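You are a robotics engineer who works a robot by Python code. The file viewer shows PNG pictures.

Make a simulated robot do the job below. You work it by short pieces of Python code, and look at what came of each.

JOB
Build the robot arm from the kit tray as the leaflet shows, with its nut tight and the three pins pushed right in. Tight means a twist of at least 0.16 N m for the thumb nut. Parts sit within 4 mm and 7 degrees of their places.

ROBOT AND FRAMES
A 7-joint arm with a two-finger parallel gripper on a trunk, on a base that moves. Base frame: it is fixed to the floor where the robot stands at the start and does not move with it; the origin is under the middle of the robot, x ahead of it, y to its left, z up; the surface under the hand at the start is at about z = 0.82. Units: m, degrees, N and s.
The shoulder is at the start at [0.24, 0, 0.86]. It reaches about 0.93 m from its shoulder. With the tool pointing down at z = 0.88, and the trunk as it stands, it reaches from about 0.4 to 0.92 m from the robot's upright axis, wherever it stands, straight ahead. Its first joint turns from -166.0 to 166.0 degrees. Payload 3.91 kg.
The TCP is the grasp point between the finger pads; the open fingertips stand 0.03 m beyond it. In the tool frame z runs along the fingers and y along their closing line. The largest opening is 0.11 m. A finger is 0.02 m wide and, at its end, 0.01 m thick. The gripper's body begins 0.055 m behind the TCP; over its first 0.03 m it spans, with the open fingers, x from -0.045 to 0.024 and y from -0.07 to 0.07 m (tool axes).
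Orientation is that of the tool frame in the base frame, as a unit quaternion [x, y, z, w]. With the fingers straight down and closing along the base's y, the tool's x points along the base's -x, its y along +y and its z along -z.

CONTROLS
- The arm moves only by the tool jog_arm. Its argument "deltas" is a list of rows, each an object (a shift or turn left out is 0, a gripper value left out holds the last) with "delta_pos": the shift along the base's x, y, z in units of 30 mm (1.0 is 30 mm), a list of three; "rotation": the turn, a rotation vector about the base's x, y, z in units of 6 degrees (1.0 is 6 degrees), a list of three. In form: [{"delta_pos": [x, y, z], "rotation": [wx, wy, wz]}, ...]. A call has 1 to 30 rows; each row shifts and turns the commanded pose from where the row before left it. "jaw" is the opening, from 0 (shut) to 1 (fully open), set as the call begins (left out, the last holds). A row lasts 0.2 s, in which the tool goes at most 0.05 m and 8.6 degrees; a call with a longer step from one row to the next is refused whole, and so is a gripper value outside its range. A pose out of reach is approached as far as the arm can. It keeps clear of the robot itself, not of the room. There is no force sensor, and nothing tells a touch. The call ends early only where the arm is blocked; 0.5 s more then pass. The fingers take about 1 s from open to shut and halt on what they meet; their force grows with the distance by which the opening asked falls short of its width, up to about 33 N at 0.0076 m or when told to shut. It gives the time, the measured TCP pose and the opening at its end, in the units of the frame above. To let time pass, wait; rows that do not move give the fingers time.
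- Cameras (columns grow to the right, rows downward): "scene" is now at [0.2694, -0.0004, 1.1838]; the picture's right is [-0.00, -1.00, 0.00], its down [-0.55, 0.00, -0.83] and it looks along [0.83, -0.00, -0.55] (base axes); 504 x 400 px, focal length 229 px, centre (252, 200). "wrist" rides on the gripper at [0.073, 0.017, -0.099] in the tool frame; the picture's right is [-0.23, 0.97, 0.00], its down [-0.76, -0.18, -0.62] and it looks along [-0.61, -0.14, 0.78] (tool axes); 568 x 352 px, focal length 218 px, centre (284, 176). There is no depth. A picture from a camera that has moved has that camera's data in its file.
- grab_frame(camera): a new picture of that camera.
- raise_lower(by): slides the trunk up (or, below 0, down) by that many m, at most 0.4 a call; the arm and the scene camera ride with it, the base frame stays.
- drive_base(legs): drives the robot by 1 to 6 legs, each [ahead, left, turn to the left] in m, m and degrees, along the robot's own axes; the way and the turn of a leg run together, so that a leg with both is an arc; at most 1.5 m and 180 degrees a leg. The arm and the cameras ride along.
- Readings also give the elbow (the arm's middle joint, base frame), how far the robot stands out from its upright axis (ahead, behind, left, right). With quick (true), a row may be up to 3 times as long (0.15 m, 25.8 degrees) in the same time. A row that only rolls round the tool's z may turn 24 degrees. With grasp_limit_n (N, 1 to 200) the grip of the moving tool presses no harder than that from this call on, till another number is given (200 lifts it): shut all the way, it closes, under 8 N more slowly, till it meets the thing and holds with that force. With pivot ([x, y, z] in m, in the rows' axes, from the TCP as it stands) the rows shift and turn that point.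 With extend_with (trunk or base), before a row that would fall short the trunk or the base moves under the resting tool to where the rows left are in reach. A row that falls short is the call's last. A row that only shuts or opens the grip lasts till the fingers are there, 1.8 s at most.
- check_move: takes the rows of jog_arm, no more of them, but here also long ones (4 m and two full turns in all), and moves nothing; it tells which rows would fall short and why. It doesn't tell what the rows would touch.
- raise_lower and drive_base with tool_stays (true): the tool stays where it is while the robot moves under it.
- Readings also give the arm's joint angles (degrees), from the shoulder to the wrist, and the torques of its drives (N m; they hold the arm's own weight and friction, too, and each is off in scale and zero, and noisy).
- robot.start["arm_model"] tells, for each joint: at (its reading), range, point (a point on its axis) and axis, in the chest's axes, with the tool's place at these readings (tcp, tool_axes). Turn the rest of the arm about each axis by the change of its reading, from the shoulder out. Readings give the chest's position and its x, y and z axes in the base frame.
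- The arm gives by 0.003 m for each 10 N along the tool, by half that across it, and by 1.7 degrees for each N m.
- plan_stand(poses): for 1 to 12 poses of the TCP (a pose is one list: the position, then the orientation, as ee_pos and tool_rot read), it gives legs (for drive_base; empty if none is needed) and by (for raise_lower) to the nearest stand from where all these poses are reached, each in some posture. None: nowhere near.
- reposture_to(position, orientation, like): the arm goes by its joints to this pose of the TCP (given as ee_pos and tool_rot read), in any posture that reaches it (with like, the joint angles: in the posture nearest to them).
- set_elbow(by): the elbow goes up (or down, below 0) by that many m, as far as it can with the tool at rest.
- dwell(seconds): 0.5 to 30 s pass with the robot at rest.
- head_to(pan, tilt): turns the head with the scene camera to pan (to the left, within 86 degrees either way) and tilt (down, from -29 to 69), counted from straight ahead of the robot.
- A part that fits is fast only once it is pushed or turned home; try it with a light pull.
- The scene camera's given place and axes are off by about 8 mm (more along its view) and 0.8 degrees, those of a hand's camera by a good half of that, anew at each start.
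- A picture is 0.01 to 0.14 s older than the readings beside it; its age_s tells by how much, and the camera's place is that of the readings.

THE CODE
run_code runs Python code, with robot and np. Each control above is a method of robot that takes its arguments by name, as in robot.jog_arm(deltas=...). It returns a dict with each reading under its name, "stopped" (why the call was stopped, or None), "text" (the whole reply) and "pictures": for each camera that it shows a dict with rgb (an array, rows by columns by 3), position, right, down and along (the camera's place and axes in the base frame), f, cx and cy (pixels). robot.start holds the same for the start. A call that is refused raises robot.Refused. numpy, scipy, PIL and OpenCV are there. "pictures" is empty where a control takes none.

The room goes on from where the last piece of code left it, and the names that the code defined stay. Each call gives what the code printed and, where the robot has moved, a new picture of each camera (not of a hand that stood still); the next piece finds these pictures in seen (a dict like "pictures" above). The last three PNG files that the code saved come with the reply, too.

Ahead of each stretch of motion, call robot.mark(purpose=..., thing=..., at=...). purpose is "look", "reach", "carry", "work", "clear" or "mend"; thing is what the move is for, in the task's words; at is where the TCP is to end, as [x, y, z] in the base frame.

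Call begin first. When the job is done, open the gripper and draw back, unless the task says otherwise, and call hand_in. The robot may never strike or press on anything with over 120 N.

Request:
begin()

```text
The code runs in /workdir/runs/start0.
clock: 0.0
ee_pos: [0.5499, -0.0743, 1.0095]
tool_rot: [-0.001, 1.0, 0.0, 0.0]
width: 0.1097
joint angles: [-51.4, 116.1, 48.2, 108.8, 47.7, 115.2, 102.7]
joint torques: [-0.25, 11.35, -6.8, -3.57, 0.1, 0.18, 0.11]
elbow: [0.4556, 0.2293, 1.0376]
trunk travel left (down, up): [-0.375, 0.307]
robot x, y, heading: [0.004, 0.0017, 0.1]
stands out: [0.596, 0.34, 0.34, 0.34]
chest position: [0.1399, 0.0008, 0.8613]
chest axes: [[1.0, 0.0, 0.0], [0.0, 1.0, 0.0], [0.0, 0.0, 1.0]]
head pan, tilt: [-0.2, 33.7]
at 0 s; pictures: scene, wrist
```

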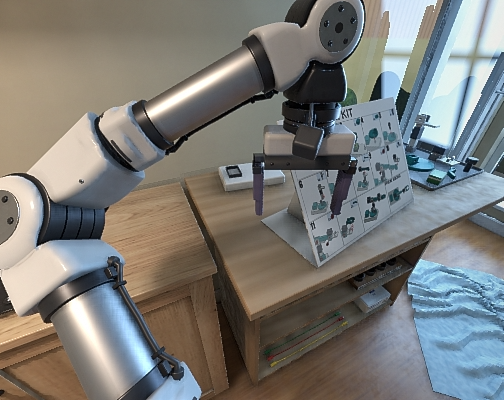

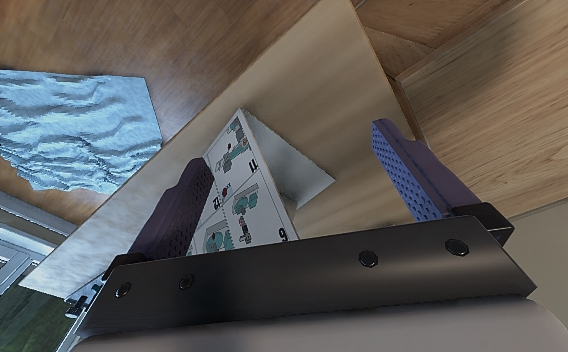

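```python
print(robot.start.keys())
for k,v in robot.start.items():
    if k!='pictures': print(k, v)
from PIL import Image
def save(p,name,s=2,box=None):
    im=Image.fromarray(p['rgb'])
    if box: im=im.crop(box)
    im=im.resize((int(im.width*s),int(im.height*s)),Image.LANCZOS)
    im.save(name)
P0=robot.start['pictures']
print({k:{a:b for a,b in v.items() if a!='rgb'} for k,v in P0.items()})
save(P0['scene'],'s0.png',3)
robot.mark(purpose='look',thing='kit tray and leaflet',at=[0.55,-0.074,1.01])
r=robot.head_to(pan=-40,tilt=28)
print(r['text'])
p=robot.grab_frame(camera='scene')
print(p.keys())
```

```text
dict_keys(['stopped', 'text', 'clock', 'ee_pos', 'tool_rot', 'width', 'joint angles', 'joint torques', 'elbow', 'trunk travel left (down, up)', 'robot x, y, heading', 'stands out', 'chest position', 'chest axes', 'head pan, tilt', 'pictures', 'arm_model'])
stopped None
text clock: 0.0
ee_pos: [0.5499, -0.0743, 1.0095]
tool_rot: [-0.001, 1.0, 0.0, 0.0]
width: 0.1097
joint angles: [-51.4, 116.1, 48.2, 108.8, 47.7, 115.2, 102.7]
joint torques: [-0.25, 11.35, -6.8, -3.57, 0.1, 0.18, 0.11]
elbow: [0.4556, 0.2293, 1.0376]
trunk travel left (down, up): [-0.375, 0.307]
robot x, y, heading: [0.004, 0.0017, 0.1]
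stands out: [0.596, 0.34, 0.34, 0.34]
chest position: [0.1399, 0.0008, 0.8613]
chest axes: [[1.0, 0.0, 0.0], [0.0, 1.0, 0.0], [0.0, 0.0, 1.0]]
head pan, tilt: [-0.2, 33.7]
clock 0.0
ee_pos [0.5499, -0.0743, 1.0095]
tool_rot [-0.001, 1.0, 0.0, 0.0]
width 0.1097
joint angles [-51.4, 116.1, 48.2, 108.8, 47.7, 115.2, 102.7]
joint torques [-0.25, 11.35, -6.8, -3.57, 0.1, 0.18, 0.11]
elbow [0.4556, 0.2293, 1.0376]
trunk travel left (down, up) [-0.375, 0.307]
robot x, y, heading [0.004, 0.0017, 0.1]
stands out [0.596, 0.34, 0.34, 0.34]
chest position [0.1399, 0.0008, 0.8613]
chest axes [[1.0, 0.0, 0.0], [0.0, 1.0, 0.0], [0.0, 0.0, 1.0]]
head pan, tilt [-0.2, 33.7]
arm_model {'at': [-51.41, 116.08, 48.21, 108.76, 47.73, 115.16, 102.68], 'range': [[-164.0, 164.0], [-66.0, 124.0], [-147.0, 147.0], [2.0, 147.0], [-164.0, 164.0], [-115.0, 115.0], [-172.0, 172.0]], 'point': [[0.1, 0.0, 0.1], [0.1, 0.0, 0.0], [0.1605, 0.0758, 0.0475], [0.3158, 0.2283, 0.1794], [0.3619, 0.1421, 0.2499], [0.4105, -0.074, 0.354], [0.4105, -0.0741, 0.284]], 'axis': [[0.0, 0.0, -1.0], [0.7816, -0.6237, 0.0], [0.5602, 0.7021, 0.4396], [0.7253, -0.1595, -0.6697], [0.1985, -0.883, 0.4254], [0.9756, 0.2194, 0.0001], [0.0001, -0.0002, -1.0]], 'slides': [False, False, False, False, False, False, False], 'tcp': [0.4106, -0.0741, 0.149], 'tool_axes': [[-1.0, 0.0001, -0.0001], [0.0001, 1.0, -0.0002], [0.0001, -0.0002, -1.0]]}
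{'scene': {'position': array([ 2.6940e-01, -4.0000e-04,  1.1838e+00]), 'right': array([-0.0037, -1.    ,  0.    ]), 'down': array([-0.5548,  0.0021, -0.832 ]), 'along': array([ 0.832 , -0.0031, -0.5548]), 'f': 229.4, 'cx': 252.0, 'cy': 200.0, 'age_s': 0.132}, 'wrist': {'position': array([ 0.4785, -0.058 ,  1.1087]), 'right': array([ 2.275e-01,  9.738e-01, -4.000e-04]), 'down': array([ 0.761 , -0.1775,  0.6239]), 'along': array([ 0.6076, -0.1422, -0.7814]), 'f': 218.5, 'cx': 284.0, 'cy': 176.0, 'age_s': 0.132}}
clock: 1.5
ee_pos: [0.5499, -0.0743, 1.0095]
tool_rot: [-0.001, 1.0, 0.0, 0.0]
width: 0.1097
joint angles: [-51.4, 116.1, 48.2, 108.8, 47.7, 115.2, 102.7]
joint torques: [-0.42, 11.52, -6.82, -3.56, 0.07, 0.16, 0.12]
elbow: [0.4556, 0.2293, 1.0376]
trunk travel left (down, up): [-0.375, 0.307]
robot x, y, heading: [0.004, 0.0017, 0.1]
stands out: [0.596, 0.34, 0.34, 0.34]
chest position: [0.1399, 0.0008, 0.8613]
chest axes: [[1.0, 0.0, 0.0], [0.0, 1.0, 0.0], [0.0, 0.0, 1.0]]
head pan, tilt: [-40.0, 28.1]
dict_keys(['stopped', 'text', 'taken', 'pictures'])
at 1 s; pictures: scene, wrist, s0.png
```

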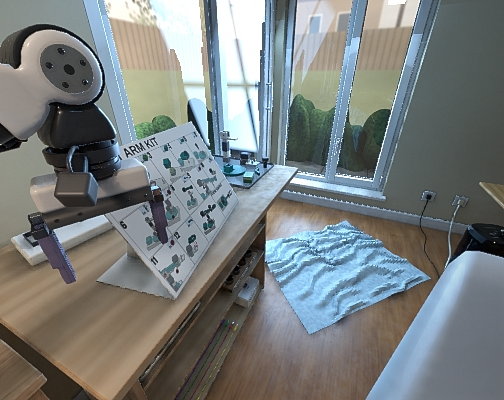

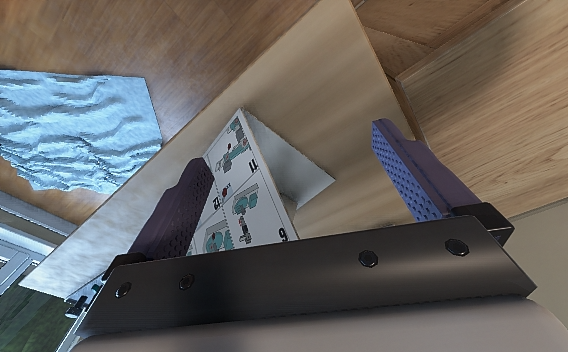

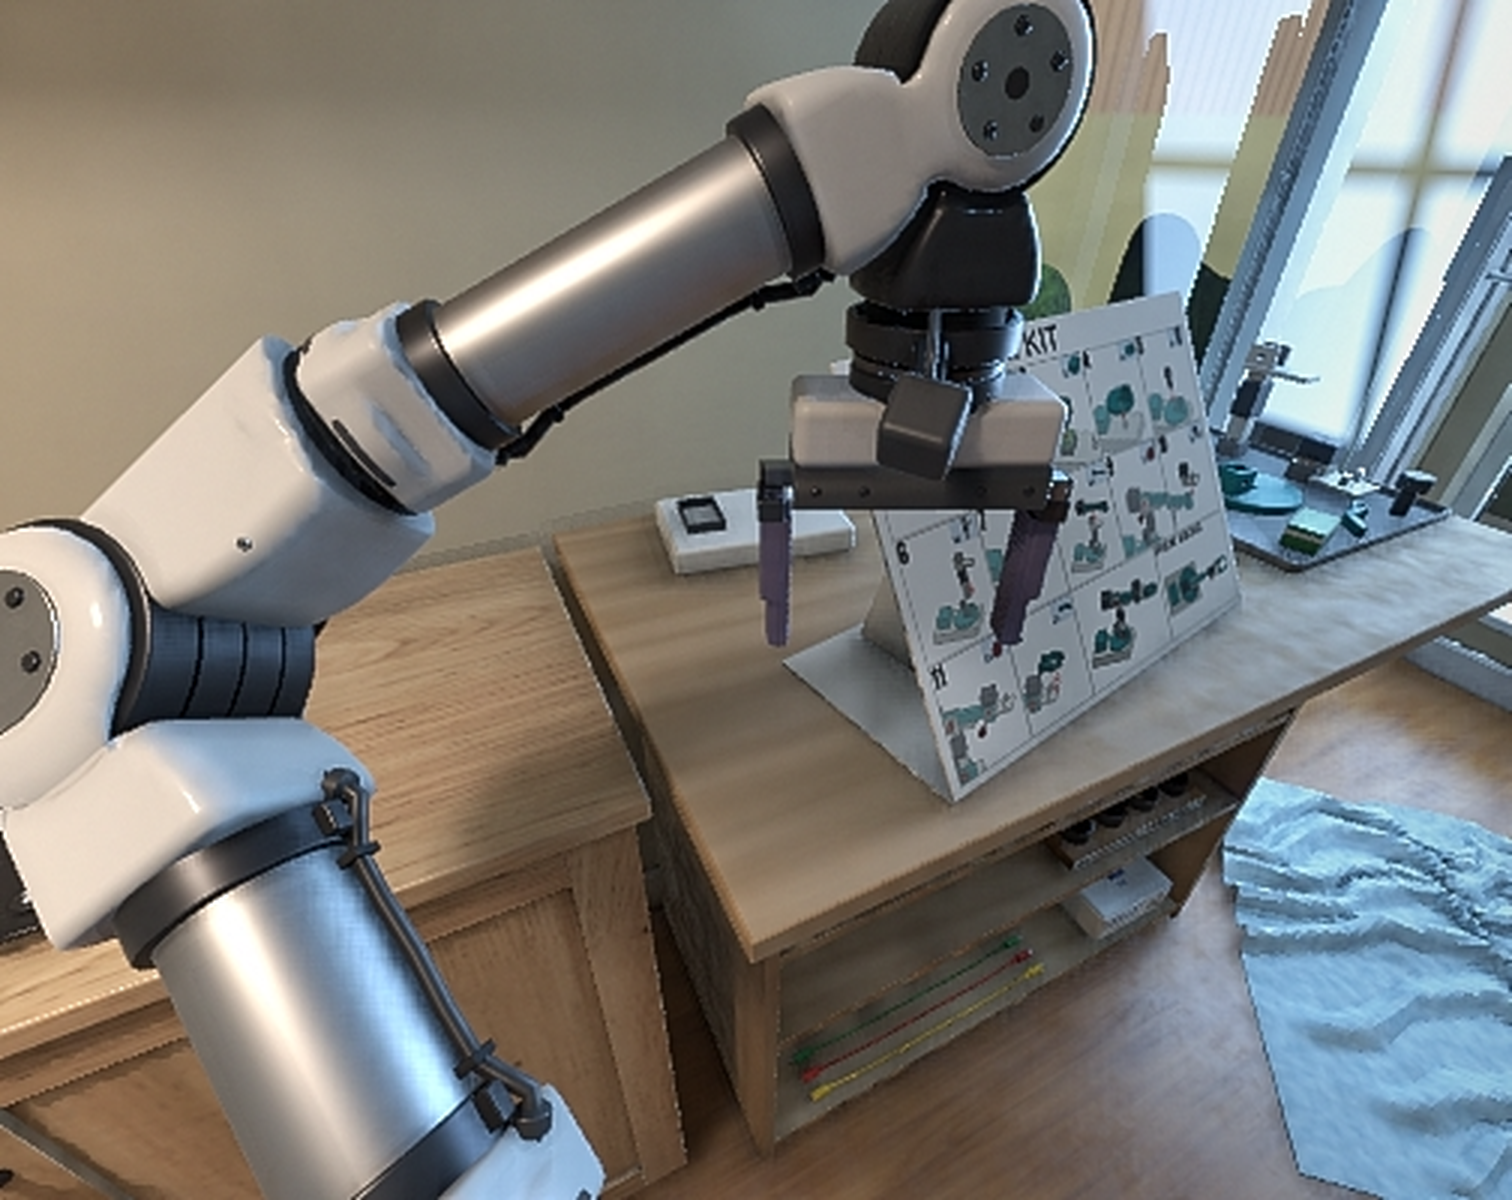

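```python
def ray(p,u,v):
    d=p['along']+p['right']*(u-p['cx'])/p['f']+p['down']*(v-p['cy'])/p['f']
    return np.array(p['position']),d/np.linalg.norm(d)
def onz(p,u,v,z):
    o,d=ray(p,u,v); return o+d*(z-o[2])/d[2]
def proj(p,X):
    X=np.asarray(X,float)-p['position']
    z=X@p['along']
    return np.stack([p['cx']+p['f']*(X@p['right'])/z,p['cy']+p['f']*(X@p['down'])/z],-1)
def grab(c='scene'):
    return robot.grab_frame(camera=c)['pictures'][c]
np.set_printoptions(precision=4,suppress=True,linewidth=150)
p1=grab()
save(p1,'s1.png',3)
p0=P0['scene']
for n,(u,v) in dict(bench_nl=(753/3,948/3),bench_fl=(555/3,540/3),leaf_bl=(955/3,800/3),leaf_br=(1240/3,605/3),tray_fl=(1293/3,570/3),tray_fr=(1450/3,515/3),edge=(504,590/3)).items():
    print(n,onz(p0,u,v,0.82))
for n,(u,v) in dict(bench_r=(298,168),leaf_bl=(176,299),leaf_br=(238,203),tray_fl=(248,188),tray_fr=(273,166),e=(108,400)).items():
    print(n,onz(p1,u,v,0.82))
for n,(u,v) in dict(c1=(308,334),c2=(431,279),c3=(348,221),c4=(265,240),win=(385,207),wall=(500,240)).items():
    print(n,onz(p1,u,v,0))
robot.head_to(pan=-80,tilt=40)
p2=grab(); save(p2,'s2.png',2)
```

```text
bench_nl [0.4751 0.0005 0.82  ]
bench_fl [0.9343 0.2174 0.82  ]
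leaf_bl [ 0.5752 -0.1336  0.82  ]
leaf_br [ 0.8048 -0.4586  0.82  ]
tray_fl [ 0.8681 -0.5501  0.82  ]
tray_fr [ 0.9911 -0.8147  0.82  ]
edge [ 0.8298 -0.7389  0.82  ]
bench_r [ 0.89   -0.8849  0.82  ]
leaf_bl [ 0.5703 -0.1461  0.82  ]
leaf_br [ 0.7987 -0.4656  0.82  ]
tray_fl [ 0.8694 -0.5666  0.82  ]
tray_fr [ 0.9849 -0.8146  0.82  ]
e [ 0.4791 -0.0125  0.82  ]
c1 [ 0.6218 -0.7645  0.    ]
c2 [ 0.3261 -1.6998  0.    ]
c3 [ 1.0577 -1.926   0.    ]
c4 [ 1.3501 -1.1311  0.    ]
win [ 0.9495 -2.4676  0.    ]
wall [ 0.0927 -2.6304  0.    ]
at 3 s; pictures: scene, wrist, s1.png, s2.png
```

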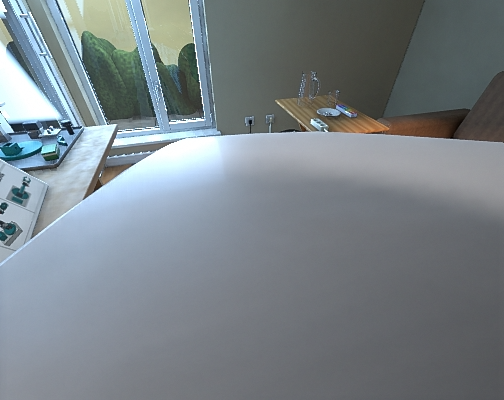

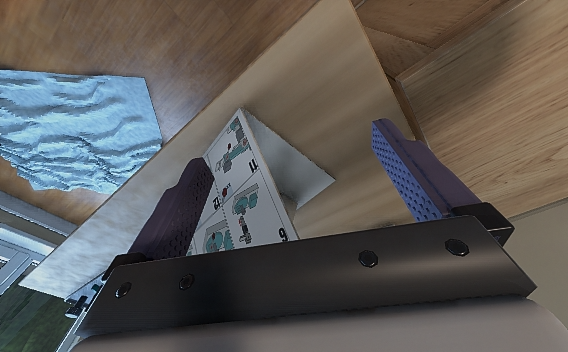

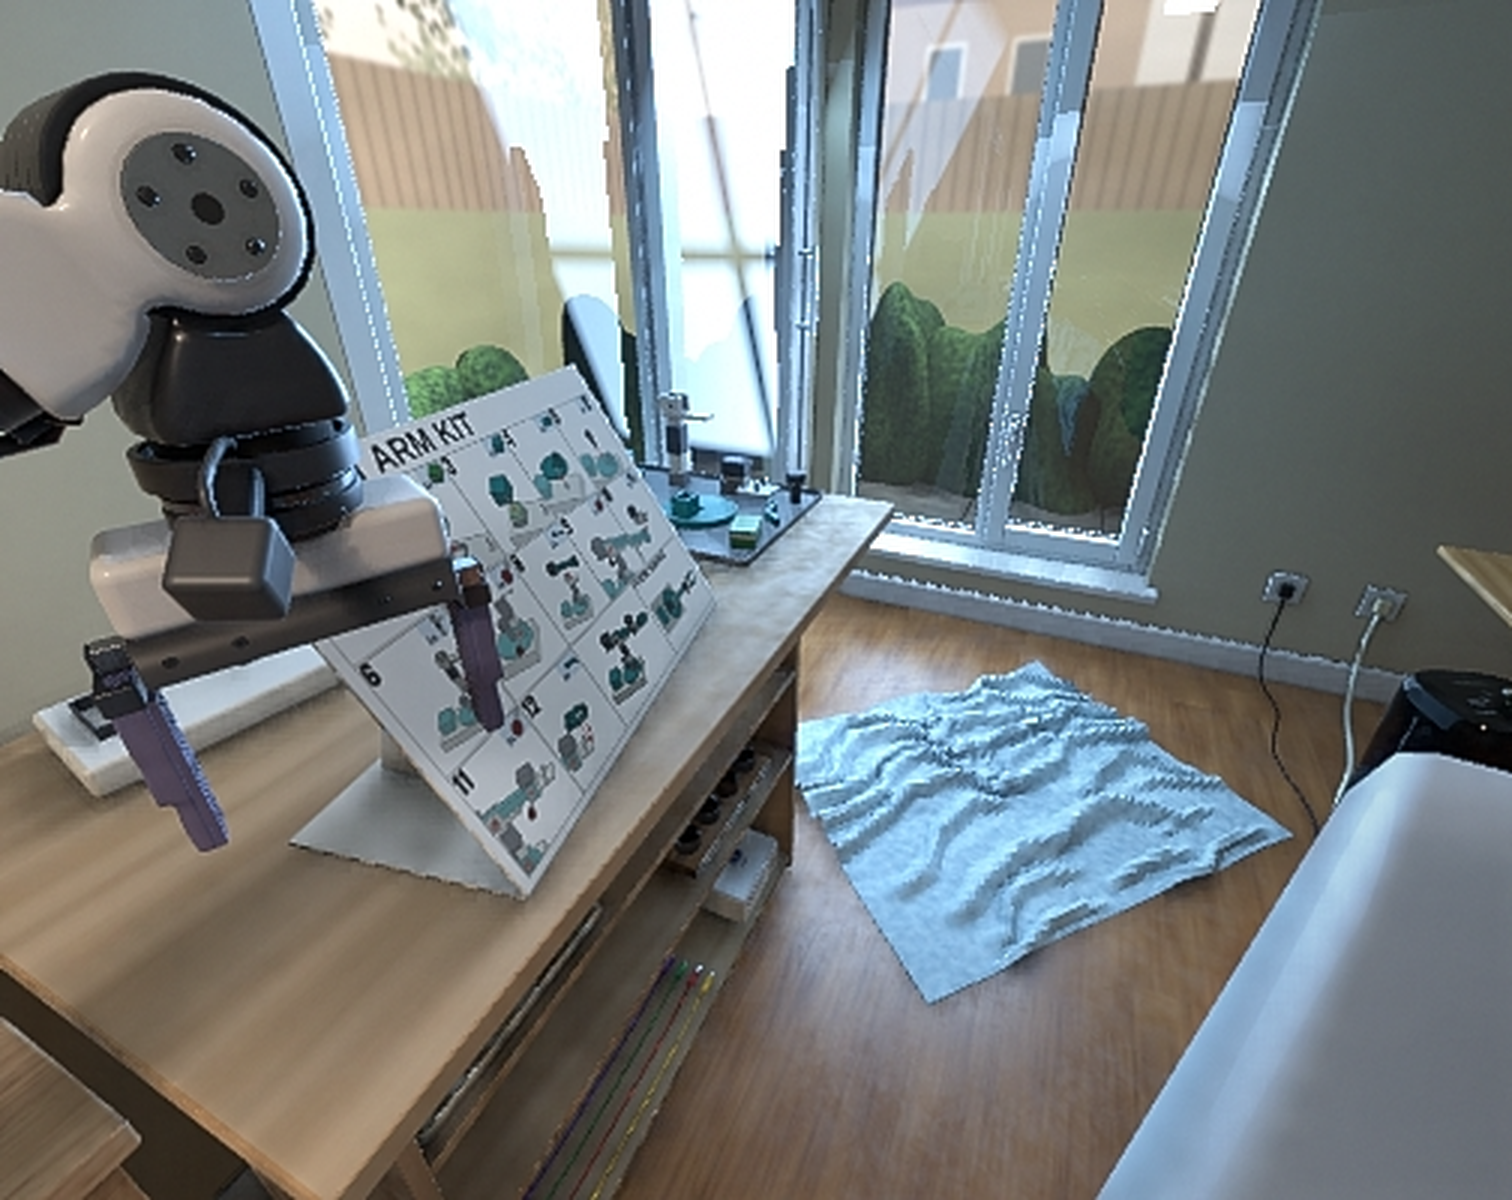

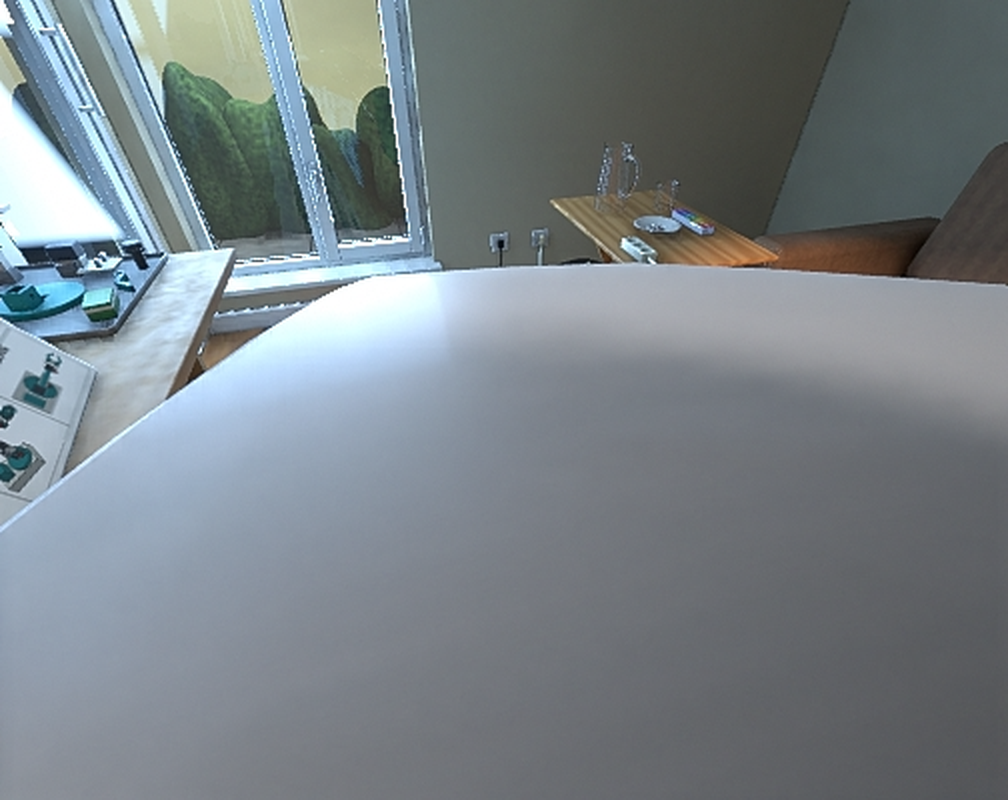

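```python
O=np.array([0.475,0.0,0]); ang=np.radians(25.1)
N=np.array([np.cos(ang),np.sin(ang),0]); U=np.array([np.sin(ang),-np.cos(ang),0])
def toB(X): X=np.asarray(X)-O; return np.array([X@U,X@N,X[2]])
def frB(u,n,z): return O+u*U+n*N+np.array([0,0,z])
bl=np.array([0.573,-0.14,0.82]); br=np.array([0.80,-0.462,0.82]); e=(br-bl)/np.linalg.norm(br-bl)
for p,(u,v) in ((p0,(1178/3,293/3)),(p1,(575/3,366/3))):
    o,d=ray(p,u,v); t=((br-o)@e)/(d@e); print(o+t*d,toB(o+t*d))
for n,(u,v) in dict(a=(672/3,572/3),b=(855/3,550/3),c=(657/3,502/3),f=(783/3,663/3)).items(): print(n,toB(onz(p0,u,v,0.82)))
for n,(u,v) in dict(c1=(308,334),c2=(431,279),c3=(348,221),c4=(265,240),leg=(790/3,868/3)).items():
    print(n,toB(onz(p1,u,v,0)))
print('leg',toB(onz(p0,772/3,1155/3,0)),toB(onz(p0,1178/3,915/3,0)))
save(p0,'a.png',8,(200,140,300,210)); save(p0,'b.png',8,(390,100,504,200)); save(p1,'c.png',8,(200,115,310,200))
```

```text
[ 0.9233 -0.3751  1.0723] [0.5298 0.2469 1.0723]
[ 0.9086 -0.3854  1.0768] [0.533  0.2292 1.0768]
a [0.0913 0.3896 0.82  ]
b [0.2833 0.3487 0.82  ]
c [0.1295 0.5516 0.82  ]
f [0.1262 0.2112 0.82  ]
c1 [ 0.7546 -0.1914  0.    ]
c2 [ 1.4761 -0.8559  0.    ]
c3 [ 1.9913 -0.2894  0.    ]
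c4 [1.3955 0.3127 0.    ]
leg [0.923  0.1327 0.    ]
leg [0.0922 0.1398 0.    ] [0.9272 0.1431 0.    ]
at 3 s; pictures: a.png, b.png, c.png
```

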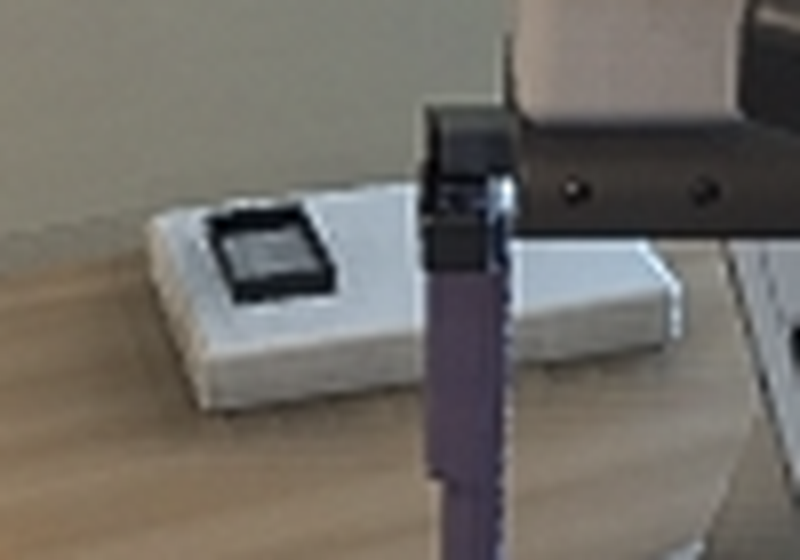

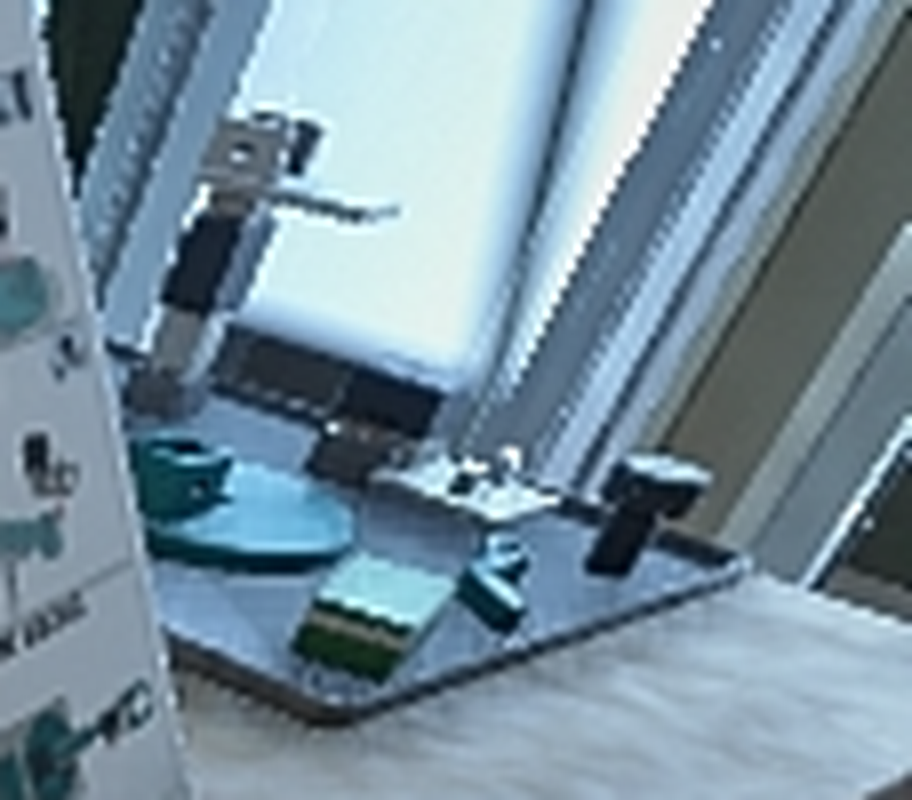

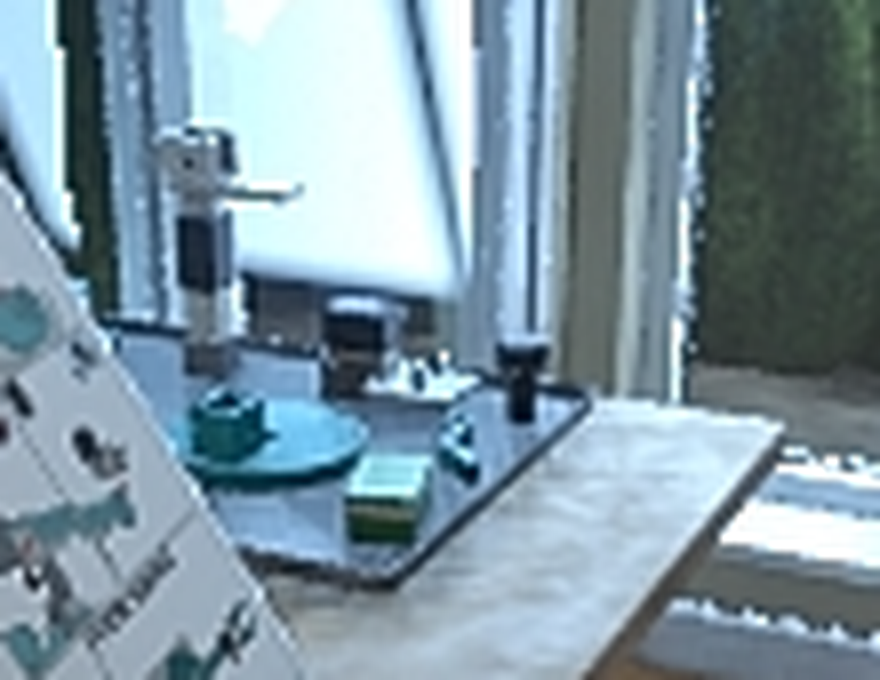

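```python
from scipy.spatial.transform import Rotation as R, Slerp
def tri(obs):
    A=np.zeros((3,3));b=np.zeros(3)
    for p,(u,v) in obs:
        o,d=ray(p,u,v); M=np.eye(3)-np.outer(d,d); A+=M; b+=M@o
    X=np.linalg.solve(A,b)
    return X,[np.round(proj(p,X)-np.array(uv),1) for p,uv in obs]
w0=P0['wrist']
print(tri([(p0,(955/3,800/3)),(w0,(241,109))]), tri([(p0,(783/3,663/3)),(w0,(335,180))]))
S=dict(robot.start)
def upd(r):
    global S
    S={**S,**r}
    if r.get('stopped'): print('STOPPED:',r['stopped'])
    return r
def pos(): return np.array(S['ee_pos'],float)
def rot(): return R.from_quat(S['tool_rot'])
def rows_to(P,Rr=None,start=None,step=0.04,rstep=7.0,nmin=1):
    p0_,r0_=(pos(),rot()) if start is None else start
    Rr=r0_ if Rr is None else Rr
    d=np.asarray(P)-p0_; rv=(Rr*r0_.inv()).as_rotvec(degrees=True)
    n=int(max(nmin,np.ceil(np.linalg.norm(d)/step),np.ceil(np.linalg.norm(rv)/rstep)))
    return [dict(delta_pos=list(d/n/0.03),rotation=list(rv/n/6)) for _ in range(n)]
def leg_to(x,y,h):
    x0,y0,h0=S['robot x, y, heading']
    th=np.radians(h-h0); D=np.array([x-x0,y-y0]); a=np.radians(h0)+th/2
    v=np.array([[np.cos(a),np.sin(a)],[-np.sin(a),np.cos(a)]])@D/np.sinc(th/2/np.pi)
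    return [float(v[0]),float(v[1]),float(h-h0)]
rows=rows_to([0.55,0.10,1.22])
c=robot.check_move(deltas=rows); print(c)
print(leg_to(*frB(0.40,-0.40,0)[:2],27))
```

```text
(array([ 0.5773, -0.1381,  0.8177]), [array([ 1.8, -0.1]), array([ 2.5, -0.4])]) (array([ 0.7538, -0.0255,  0.7934]), [array([-0.4, -0.3]), array([-0.6, -0.2])])
{'stopped': None, 'text': 'would fall short: row 2, 3, 4, 5, 6, 7 (row 2: joint 2, 6 at its end (1 is at the shoulder); short by 0.021 m and 0.0 degrees; the last pose is in reach with the trunk moved by 0.2 m; with extend_with the robot looks for a place from which the rows are in reach)', 'would fall short': 'row 2, 3, 4, 5, 6, 7 (row 2: joint 2, 6 at its end (1 is at the shoulder); short by 0.021 m and 0.0 degrees; the last pose is in reach with the trunk moved by 0.2 m; with extend_with the robot looks for a place from which the rows are in reach)', 'pictures': {}}
[0.14702750342077736, -0.5893927052796295, 26.9]
at 3 s; pictures: scene, wrist
```

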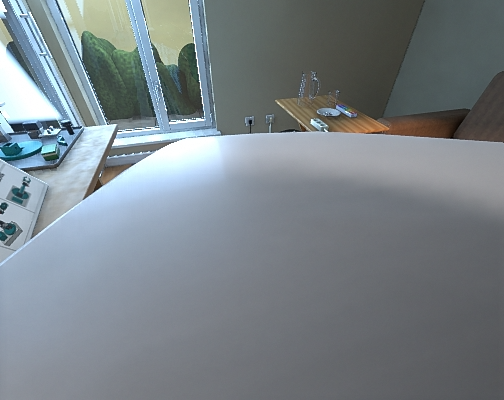

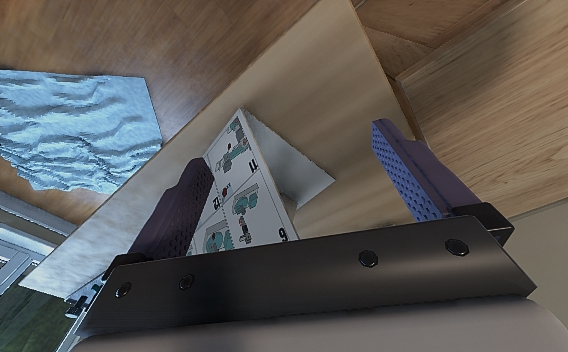

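```python
import time
AM=robot.start['arm_model']
q_at=np.array(AM['at']); AX=np.array(AM['axis']); AX/=np.linalg.norm(AX,axis=1)[:,None]; PT=np.array(AM['point']); RG=np.array(AM['range'])
TA=np.array(AM['tool_axes']).T
def rotm(a,t):
    K=np.array([[0,-a[2],a[1]],[a[2],0,-a[0]],[-a[1],a[0],0]])
    return np.eye(3)+np.sin(t)*K+(1-np.cos(t))*K@K
def fk(q):
    Rm=np.eye(3);t=np.zeros(3);pts=[];axs=[]
    for i in range(7):
        pts.append(Rm@PT[i]+t);axs.append(Rm@AX[i])
        Ri=rotm(AX[i],np.radians(q[i]-q_at[i])); ti=PT[i]-Ri@PT[i]
        t=Rm@ti+t; Rm=Rm@Ri
    return Rm@np.array(AM['tcp'])+t,Rm@TA,np.array(pts),np.array(axs)
print(fk(np.zeros(7)))
print(fk([0,90,0,0,0,0,0])); print(fk([0,90,0,90,0,0,0]))
```

```text
(array([ 0.1001,  0.0001, -0.925 ]), array([[-1.    ,  0.0001,  0.0002],
       [ 0.0001,  1.    ,  0.0001],
       [-0.0002,  0.0001, -1.    ]]), array([[ 0.1   ,  0.    ,  0.1   ],
       [ 0.1   ,  0.    ,  0.    ],
       [ 0.1   , -0.    , -0.108 ],
       [ 0.1353,  0.    , -0.36  ],
       [ 0.1   ,  0.    , -0.4753],
       [ 0.1001,  0.    , -0.72  ],
       [ 0.1   ,  0.0001, -0.79  ]]), array([[ 0.    ,  0.    , -1.    ],
       [ 0.    , -1.    ,  0.    ],
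       [-0.    ,  0.    , -1.    ],
       [ 0.    , -1.    ,  0.    ],
       [ 0.0001,  0.0001, -1.    ],
       [-0.0001, -1.    , -0.    ],
       [ 0.0002,  0.0001, -1.    ]]))
(array([1.025 , 0.0001, 0.0001]), array([[ 0.0002, -0.0001,  1.    ],
       [ 0.0001,  1.    ,  0.0001],
       [-1.    ,  0.0001,  0.0002]]), array([[ 0.1   ,  0.    ,  0.1   ],
       [ 0.1   ,  0.    ,  0.    ],
       [ 0.208 , -0.    ,  0.    ],
       [ 0.46  ,  0.    ,  0.0353],
       [ 0.5753,  0.    ,  0.    ],
       [ 0.82  ,  0.    ,  0.0001],
       [ 0.89  ,  0.0001, -0.    ]]), array([[ 0.    ,  0.    , -1.    ],
       [ 0.    , -1.    ,  0.    ],
       [ 1.    ,  0.0001, -0.    ],
       [-0.    , -1.    ,  0.    ],
       [ 1.    ,  0.0001,  0.0001],
       [ 0.    , -1.    , -0.0001],
       [ 1.    ,  0.0001,  0.0002]]))
(array([0.4952, 0.0001, 0.6003]), array([[ 1.    , -0.0001, -0.0002],
       [ 0.0001,  1.    ,  0.0001],
       [ 0.0002, -0.0001,  1.    ]]), array([[ 0.1   ,  0.    ,  0.1   ],
       [ 0.1   ,  0.    ,  0.    ],
       [ 0.208 , -0.    ,  0.    ],
       [ 0.46  ,  0.    ,  0.0353],
       [ 0.4953,  0.    ,  0.1505],
       [ 0.4952,  0.    ,  0.3953],
       [ 0.4953,  0.0001,  0.4653]]), array([[ 0.    ,  0.    , -1.    ],
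       [ 0.    , -1.    ,  0.    ],
       [ 1.    ,  0.0001, -0.    ],
       [-0.    , -1.    ,  0.    ],
       [-0.0001,  0.0001,  1.    ],
       [ 0.0001, -1.    ,  0.0001],
       [-0.0002,  0.0001,  1.    ]]))
at 3 s; pictures: none, as the robot has not moved
```

```python
def chest():
    return np.array(S['chest position']),np.array(S['chest axes']).T
def fkw(q):
    c,A=chest(); p,Rm,pts,axs=fk(q)
    return c+A@p,A@Rm,c+pts@A.T
q=np.array(S['joint angles']); q[0]-=66; q[5]-=10; q[3]-=4
p,Rm,pts=fkw(q); print(p,pts)
tgt=frB(0.40,-0.40,0)
robot.mark(purpose='look',thing='leaflet',at=list(map(float,p)))
r=upd(robot.reposture_to(position=list(p),orientation=list(R.from_matrix(Rm).as_quat()),like=list(q)))
print(r['text'])
# where the hand will be after the drive
h=np.radians(27); rel=pos()-np.array([*S['robot x, y, heading'][:2],0]); hand=tgt+rotm(np.array([0,0,1.]),h)@rel; print(toB(hand))
```

```text
[0.4712 0.2629 1.0291] [[0.2399 0.0008 0.9613]
 [0.2399 0.0008 0.8613]
 [0.1953 0.0869 0.9088]
 [0.1192 0.2908 1.0408]
 [0.2132 0.3044 1.115 ]
 [0.4276 0.2741 1.2291]
 [0.4425 0.2702 1.1608]]
Traceback (most recent call last):
  File "code6", line 11, in <module>
    r=upd(robot.reposture_to(position=list(p),orientation=list(R.from_matrix(Rm).as_quat()),like=list(q)))
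          ~~~~~~~~~~~~~~~~~~^^^^^^^^^^^^^^^^^^^^^^^^^^^^^^^^^^^^^^^^^^^^^^^^^^^^^^^^^^^^^^^^^^^^^^^^^^^^^
Refused: it found no way there; nothing moved
at 3 s; pictures: scene, wrist
```

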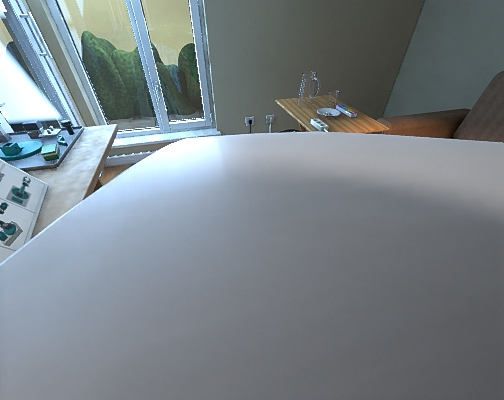

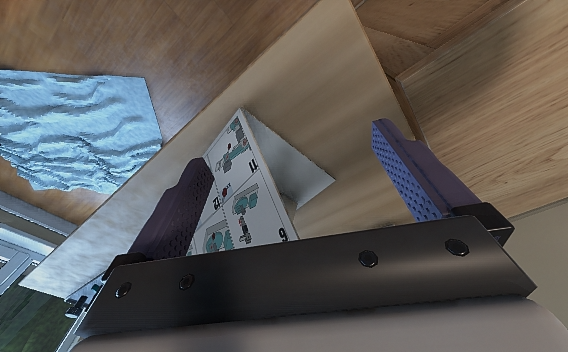

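```python
def Rtool(yaw=0,pitch=0,roll=0):
    # fingers down; yaw = heading of the tool's -x (deg, world); pitch>0 swings the fingers toward that heading; roll about tool z
    return R.from_euler('z',yaw,degrees=True)*R.from_euler('y',-pitch,degrees=True)*R.from_quat([0,1,0,0])*R.from_euler('z',roll,degrees=True)
for P,yaw,pit in (([0.52,0.30,1.12],20,35),([0.50,0.36,1.12],20,35),([0.55,0.34,1.15],10,40),([0.47,0.27,1.03],50,12)):
    rows=rows_to(P,Rtool(yaw,pit))
    print(P,robot.check_move(deltas=rows)['text'])
    h=np.radians(27); hand=tgt+rotm(np.array([0,0,1.]),h)@np.array(P); print(toB(hand))
```

```text
[0.52, 0.3, 1.12] would fall short: row 4, 5, 6, 7, 8, 9, 10 (row 4: the arm would meet the robot's body; short by 0.04 m and 4.0 degrees; another posture of the arm reaches the last pose; with extend_with the robot looks for a place from which the rows are in reach)
[0.0829 0.1098 1.12  ]
[0.5, 0.36, 1.12] would fall short: row 4, 5, 6, 7, 8, 9, 10, 11, 12 (row 4: the arm would meet the robot's body; short by 0.036 m and 3.0 degrees; another posture of the arm reaches the last pose; with extend_with the robot looks for a place from which the rows are in reach)
[0.0236 0.0878 1.12  ]
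[0.55, 0.34, 1.15] would fall short: row 4, 5, 6, 7, 8, 9, 10, 11 (row 4: the arm would meet the robot's body; short by 0.029 m and 3.0 degrees; another posture of the arm reaches the last pose; with extend_with the robot looks for a place from which the rows are in reach)
[0.042  0.1384 1.15  ]
[0.47, 0.27, 1.03] would fall short: row 3, 4, 5, 6, 7, 8, 9 (row 3: the arm would meet the robot's body; short by 0.005 m and 1.0 degrees; another posture of the arm reaches the last pose; with extend_with the robot looks for a place from which the rows are in reach)
[0.1146 0.0608 1.03  ]
at 3 s; pictures: scene, wrist
```

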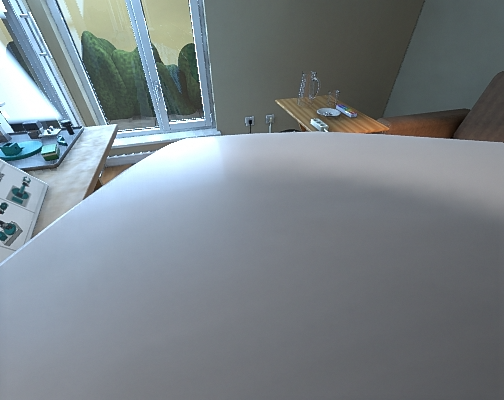

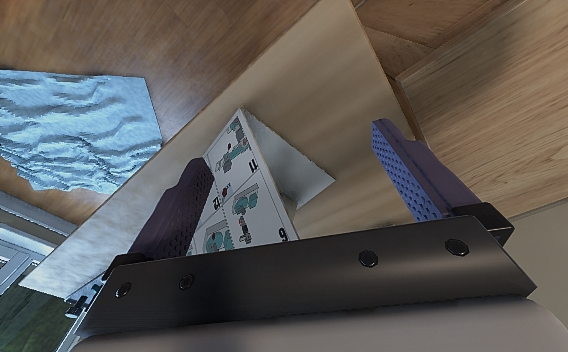

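```python
robot.mark(purpose='look',thing='leaflet',at=[0.50,-0.45,1.01])
r=upd(robot.drive_base(legs=[leg_to(-0.04,-0.38,0)]))
print(r['text'])
r=upd(robot.head_to(pan=0,tilt=28))
p3=grab(); w3=grab('wrist'); save(p3,'s3.png',3)
```

```text
clock: 6.5
ee_pos: [0.5049, -0.4551, 1.01]
tool_rot: [0.003, 1.0, 0.0, 0.0]
width: 0.1097
joint angles: [-51.4, 116.1, 48.2, 108.8, 47.7, 115.2, 102.7]
joint torques: [-0.44, 11.16, -6.84, -3.43, 0.04, 0.16, 0.12]
elbow: [0.4127, -0.1505, 1.0373]
trunk travel left (down, up): [-0.375, 0.307]
robot x, y, heading: [-0.0483, -0.3779, -0.4]
stands out: [0.596, 0.34, 0.34, 0.34]
chest position: [0.0962, -0.3789, 0.8591]
chest axes: [[1.0, -0.0049, 0.0], [0.0049, 1.0, -0.0001], [0.0, 0.0001, 1.0]]
head pan, tilt: [-80.0, 39.9]
at 8 s; pictures: scene, wrist, s3.png
```

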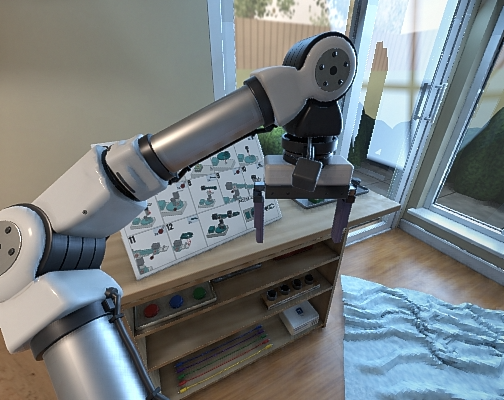

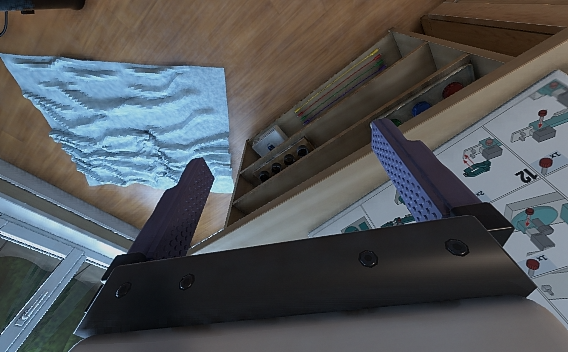

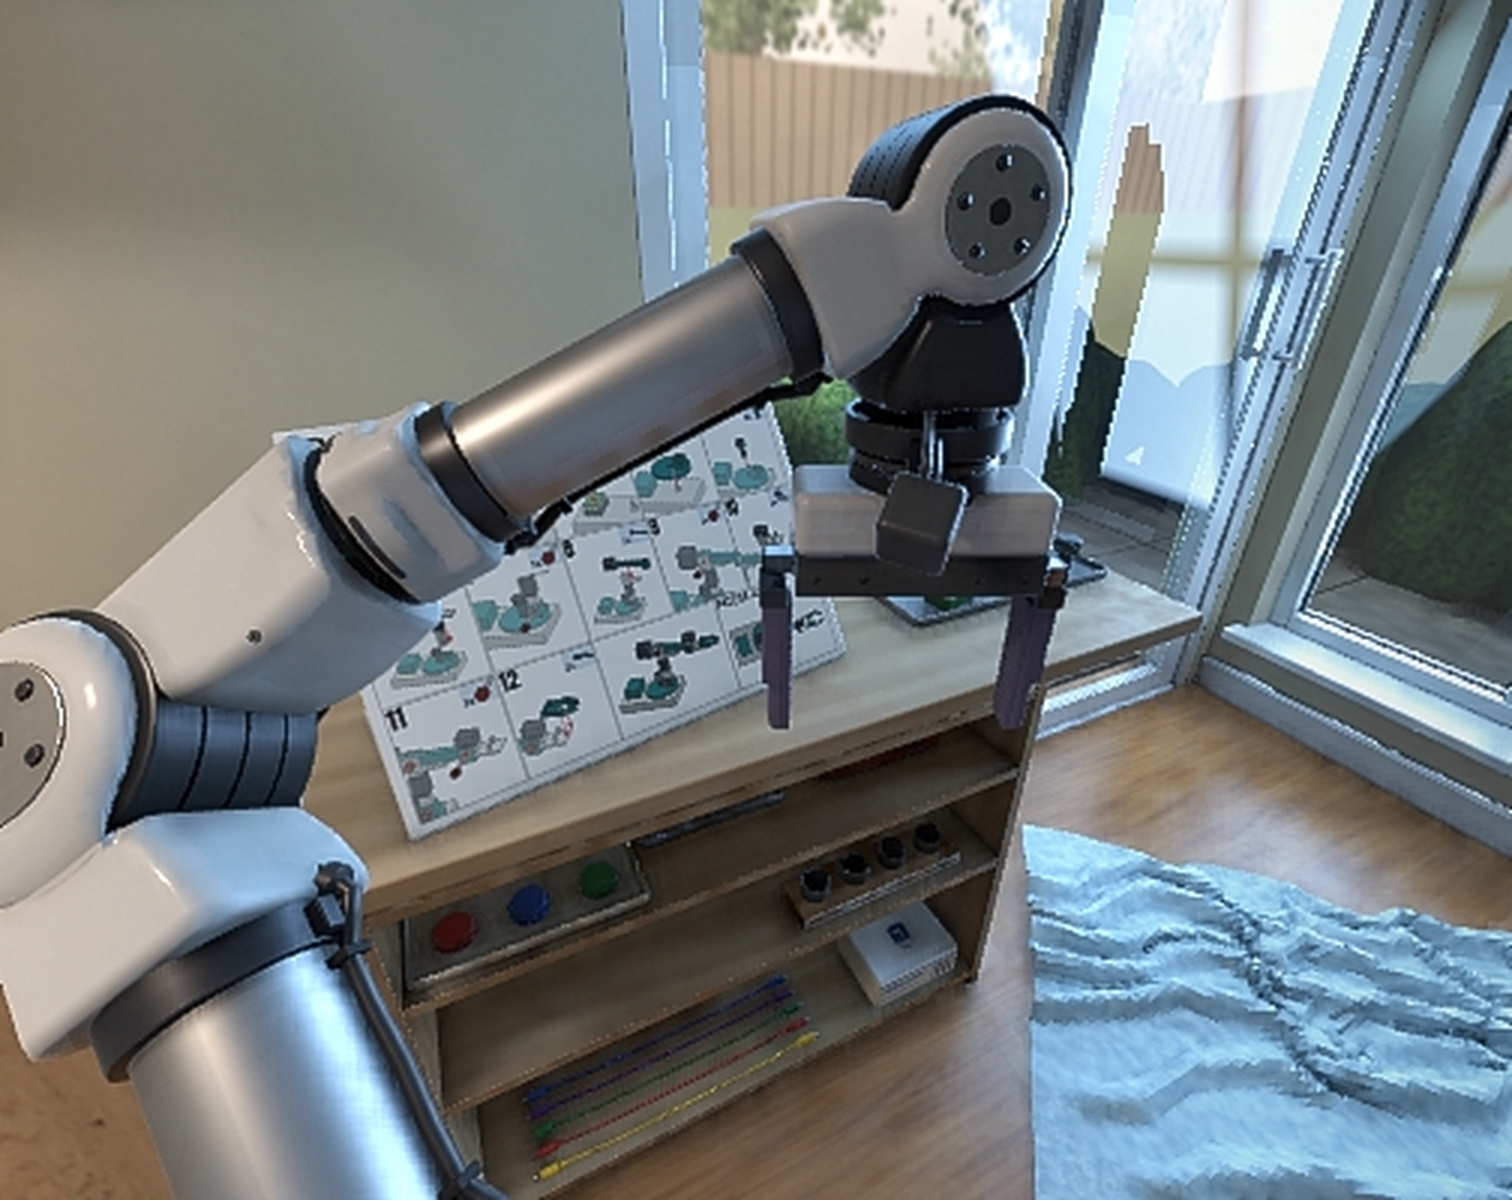

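```python
def T(*obs):
    X,e=tri(obs); print(X,toB(X),e); return X
BL=T((p0,(955/3,800/3)),(p1,(527/3,897/3)),(p3,(411/3,839/3)),(w0,(241,109)))
BR=T((p0,(1240/3,605/3)),(p1,(716/3,605/3)),(p3,(846/3,655/3)))
TR=T((p0,(1178/3,293/3)),(p1,(575/3,366/3)),(p3,(768/3,398/3)))
T((p0,(1293/3,570/3)),(p1,(745/3,566/3)),(p3,(921/3,627/3)))
T((p0,(1450/3,515/3)),(p1,(820/3,497/3)),(p3,(1107/3,574/3)))
T((p1,(893/3,505/3)),(p3,(1202/3,614/3)))
print(onz(p3,275/3,433/3,1.075))
# wrist camera in the tool frame, from the reading
def cam_in_tool(w,P,Rr):
    Rm=Rr.as_matrix()
    return Rm.T@(w['position']-P),Rm.T@np.stack([w['right'],w['down'],w['along']],1)
CT,CR=cam_in_tool(w3,pos(),rot()); print(CT,CR)
def simcam(P,Rr):
    Rm=Rr.as_matrix();A=Rm@CR
    return dict(position=np.asarray(P)+Rm@CT,right=A[:,0],down=A[:,1],along=A[:,2],f=218.5,cx=284,cy=176)
```

```text
[ 0.5772 -0.1409  0.816 ] [0.171  0.0328 0.816 ] [array([3.1, 0.6]), array([-3.4,  0.5]), array([0.6, 0.4]), array([ 0.7, -0.5])]
[ 0.8204 -0.4775  0.8107] [0.579  0.1103 0.8107] [array([ 2.1, -0.4]), array([-1.6,  0.3]), array([0.3, 0.7])]
[ 0.9478 -0.3977  1.0609] [0.5607 0.2594 1.0609] [array([2.2, 2.8]), array([-1.6,  3.2]), array([ 0. , -5.5])]
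[ 0.8782 -0.567   0.8126] [0.6845 0.1246 0.8126] [array([2.3, 0.3]), array([-1.7,  0.3]), array([ 0.3, -0. ])]
[ 0.9967 -0.8243  0.817 ] [0.9678 0.1227 0.817 ] [array([0.9, 0. ]), array([-0.6, -0.2]), array([0.1, 0.4])]
[ 0.8861 -0.8772  0.8222] [0.9688 0.0002 0.8222] [array([-0. , -0.2]), array([0. , 0.3])]
[ 0.691  -0.0597  1.075 ]
[ 0.0718  0.0161 -0.0978] [[-0.2259 -0.7617 -0.6074]
 [ 0.9742 -0.1773 -0.14  ]
 [-0.001  -0.6233  0.782 ]]
at 8 s; pictures: none, as the robot has not moved
```

```python
import cv2
BL=np.array([0.577,-0.141,0.816]);BR=np.array([0.820,-0.478,0.814])
e1=(BR-BL)/np.linalg.norm(BR-BL); hn=np.array([-e1[1],e1[0],0]); lean=np.radians(29.5)
e2=hn*np.sin(lean)+np.array([0,0,1])*np.cos(lean); ln=np.cross(e1,e2); print(ln)
def LP(a,b,c=0): return BL+a*e1+b*e2+c*ln
def leafpose(a,b,c,pitch,yaw=35.8,roll=0):
    Rr=Rtool(yaw,pitch,roll); return LP(a,b,c),Rr
def showsim(poses):
    ims=[]
    for P,Rr in poses:
        c=simcam(P,Rr); im=w3['rgb'].copy()
        for a in np.linspace(0,0.415,6): cv2.line(im,*[tuple(np.int32(proj(c,LP(a,b)))) for b in (0,0.297)],(255,255,0),1)
        for b in (0,0.087,0.175,0.263,0.297): cv2.line(im,*[tuple(np.int32(proj(c,LP(a,b)))) for a in (0,0.415)],(255,0,0),1)
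        ims.append(im)
        tips=[P+Rr.apply([x,y,0.03]) for x in (-.01,.01) for y in (-.066,.066)]
        print(P,'clear',min((t-BL)@ln for t in tips),'cam',c['position'])
    Image.fromarray(np.vstack([np.hstack(ims[i:i+2]) for i in range(0,len(ims),2)])).save('sim.png')
poses=[leafpose(0.11,0.10,0.075,55,roll=-13),leafpose(0.31,0.10,0.075,55,roll=-13),leafpose(0.31,0.21,0.075,55,roll=-13),leafpose(0.11,0.21,0.075,55,roll=-13)]
showsim(poses)
```

```text
[-0.7046 -0.511   0.4924]
[ 0.6284 -0.2397  0.9394] clear 0.042921444039432495 cam [ 0.5295 -0.3117  0.9353]
[ 0.7454 -0.402   0.9385] clear 0.042921444039432544 cam [ 0.6465 -0.4739  0.9343]
[ 0.7893 -0.3703  1.0342] clear 0.04292144403943261 cam [ 0.6904 -0.4422  1.03  ]
[ 0.6724 -0.2081  1.0352] clear 0.04292144403943251 cam [ 0.5735 -0.28    1.031 ]
at 8 s; pictures: sim.png
```

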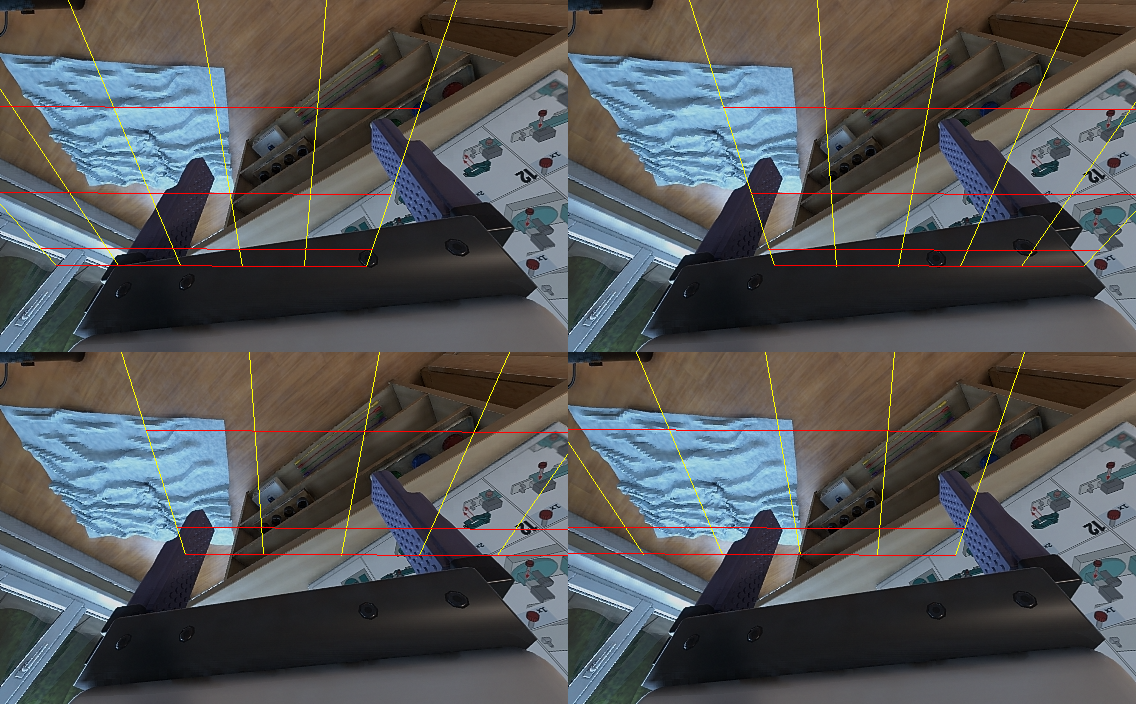

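```python
LOG=[]
def jog(rows,**kw):
    out=None
    for i in range(0,len(rows),30):
        out=upd(robot.jog_arm(deltas=rows[i:i+30],**kw))
        if out.get('stopped'): break
    return out
def shot(name,cam='wrist'):
    p=grab(cam); p['P']=pos(); p['R']=rot(); p['name']=name; p['width']=S['width']; p['q']=list(S['joint angles']); LOG.append(p); V[name]=p; return p
V={}
def st(): print('pos',pos(),'B',toB(pos()),'q',S['joint angles'],'w',S['width'],'elbow',S['elbow'],'tq',S['joint torques'],'t',S['clock'])
P,Rr=leafpose(0.205,0.085,0.075,55,roll=-13)
rows=rows_to(P,Rr)
allrows=rows+rows_to(leafpose(0.205,0.27,0.075,55,roll=-13)[0],Rr,start=(P,Rr))
c=robot.check_move(deltas=allrows); print(c['text'])
if 'none' in c['text'][:30] or 'fall short' not in c['text']:
    robot.mark(purpose='look',thing='leaflet',at=list(map(float,P)))
    r=jog(rows); st(); print(P)
    save(shot('L1'),'L1.png',3)
```

```text
every row is in reach
pos [ 0.6782 -0.3242  0.9257] B [0.3798 0.0465 0.9257] q [-64.1, 114.1, 70.1, 125.3, 113.9, 100.3, 70.7] w 0.1097 elbow [0.3677, -0.1037, 1.0185] tq [-0.05, 12.18, -8.3, -2.76, 0.88, 0.34, 0.05] t 11.0
[ 0.678  -0.3211  0.9259]
at 11 s; pictures: scene, wrist, L1.png
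```

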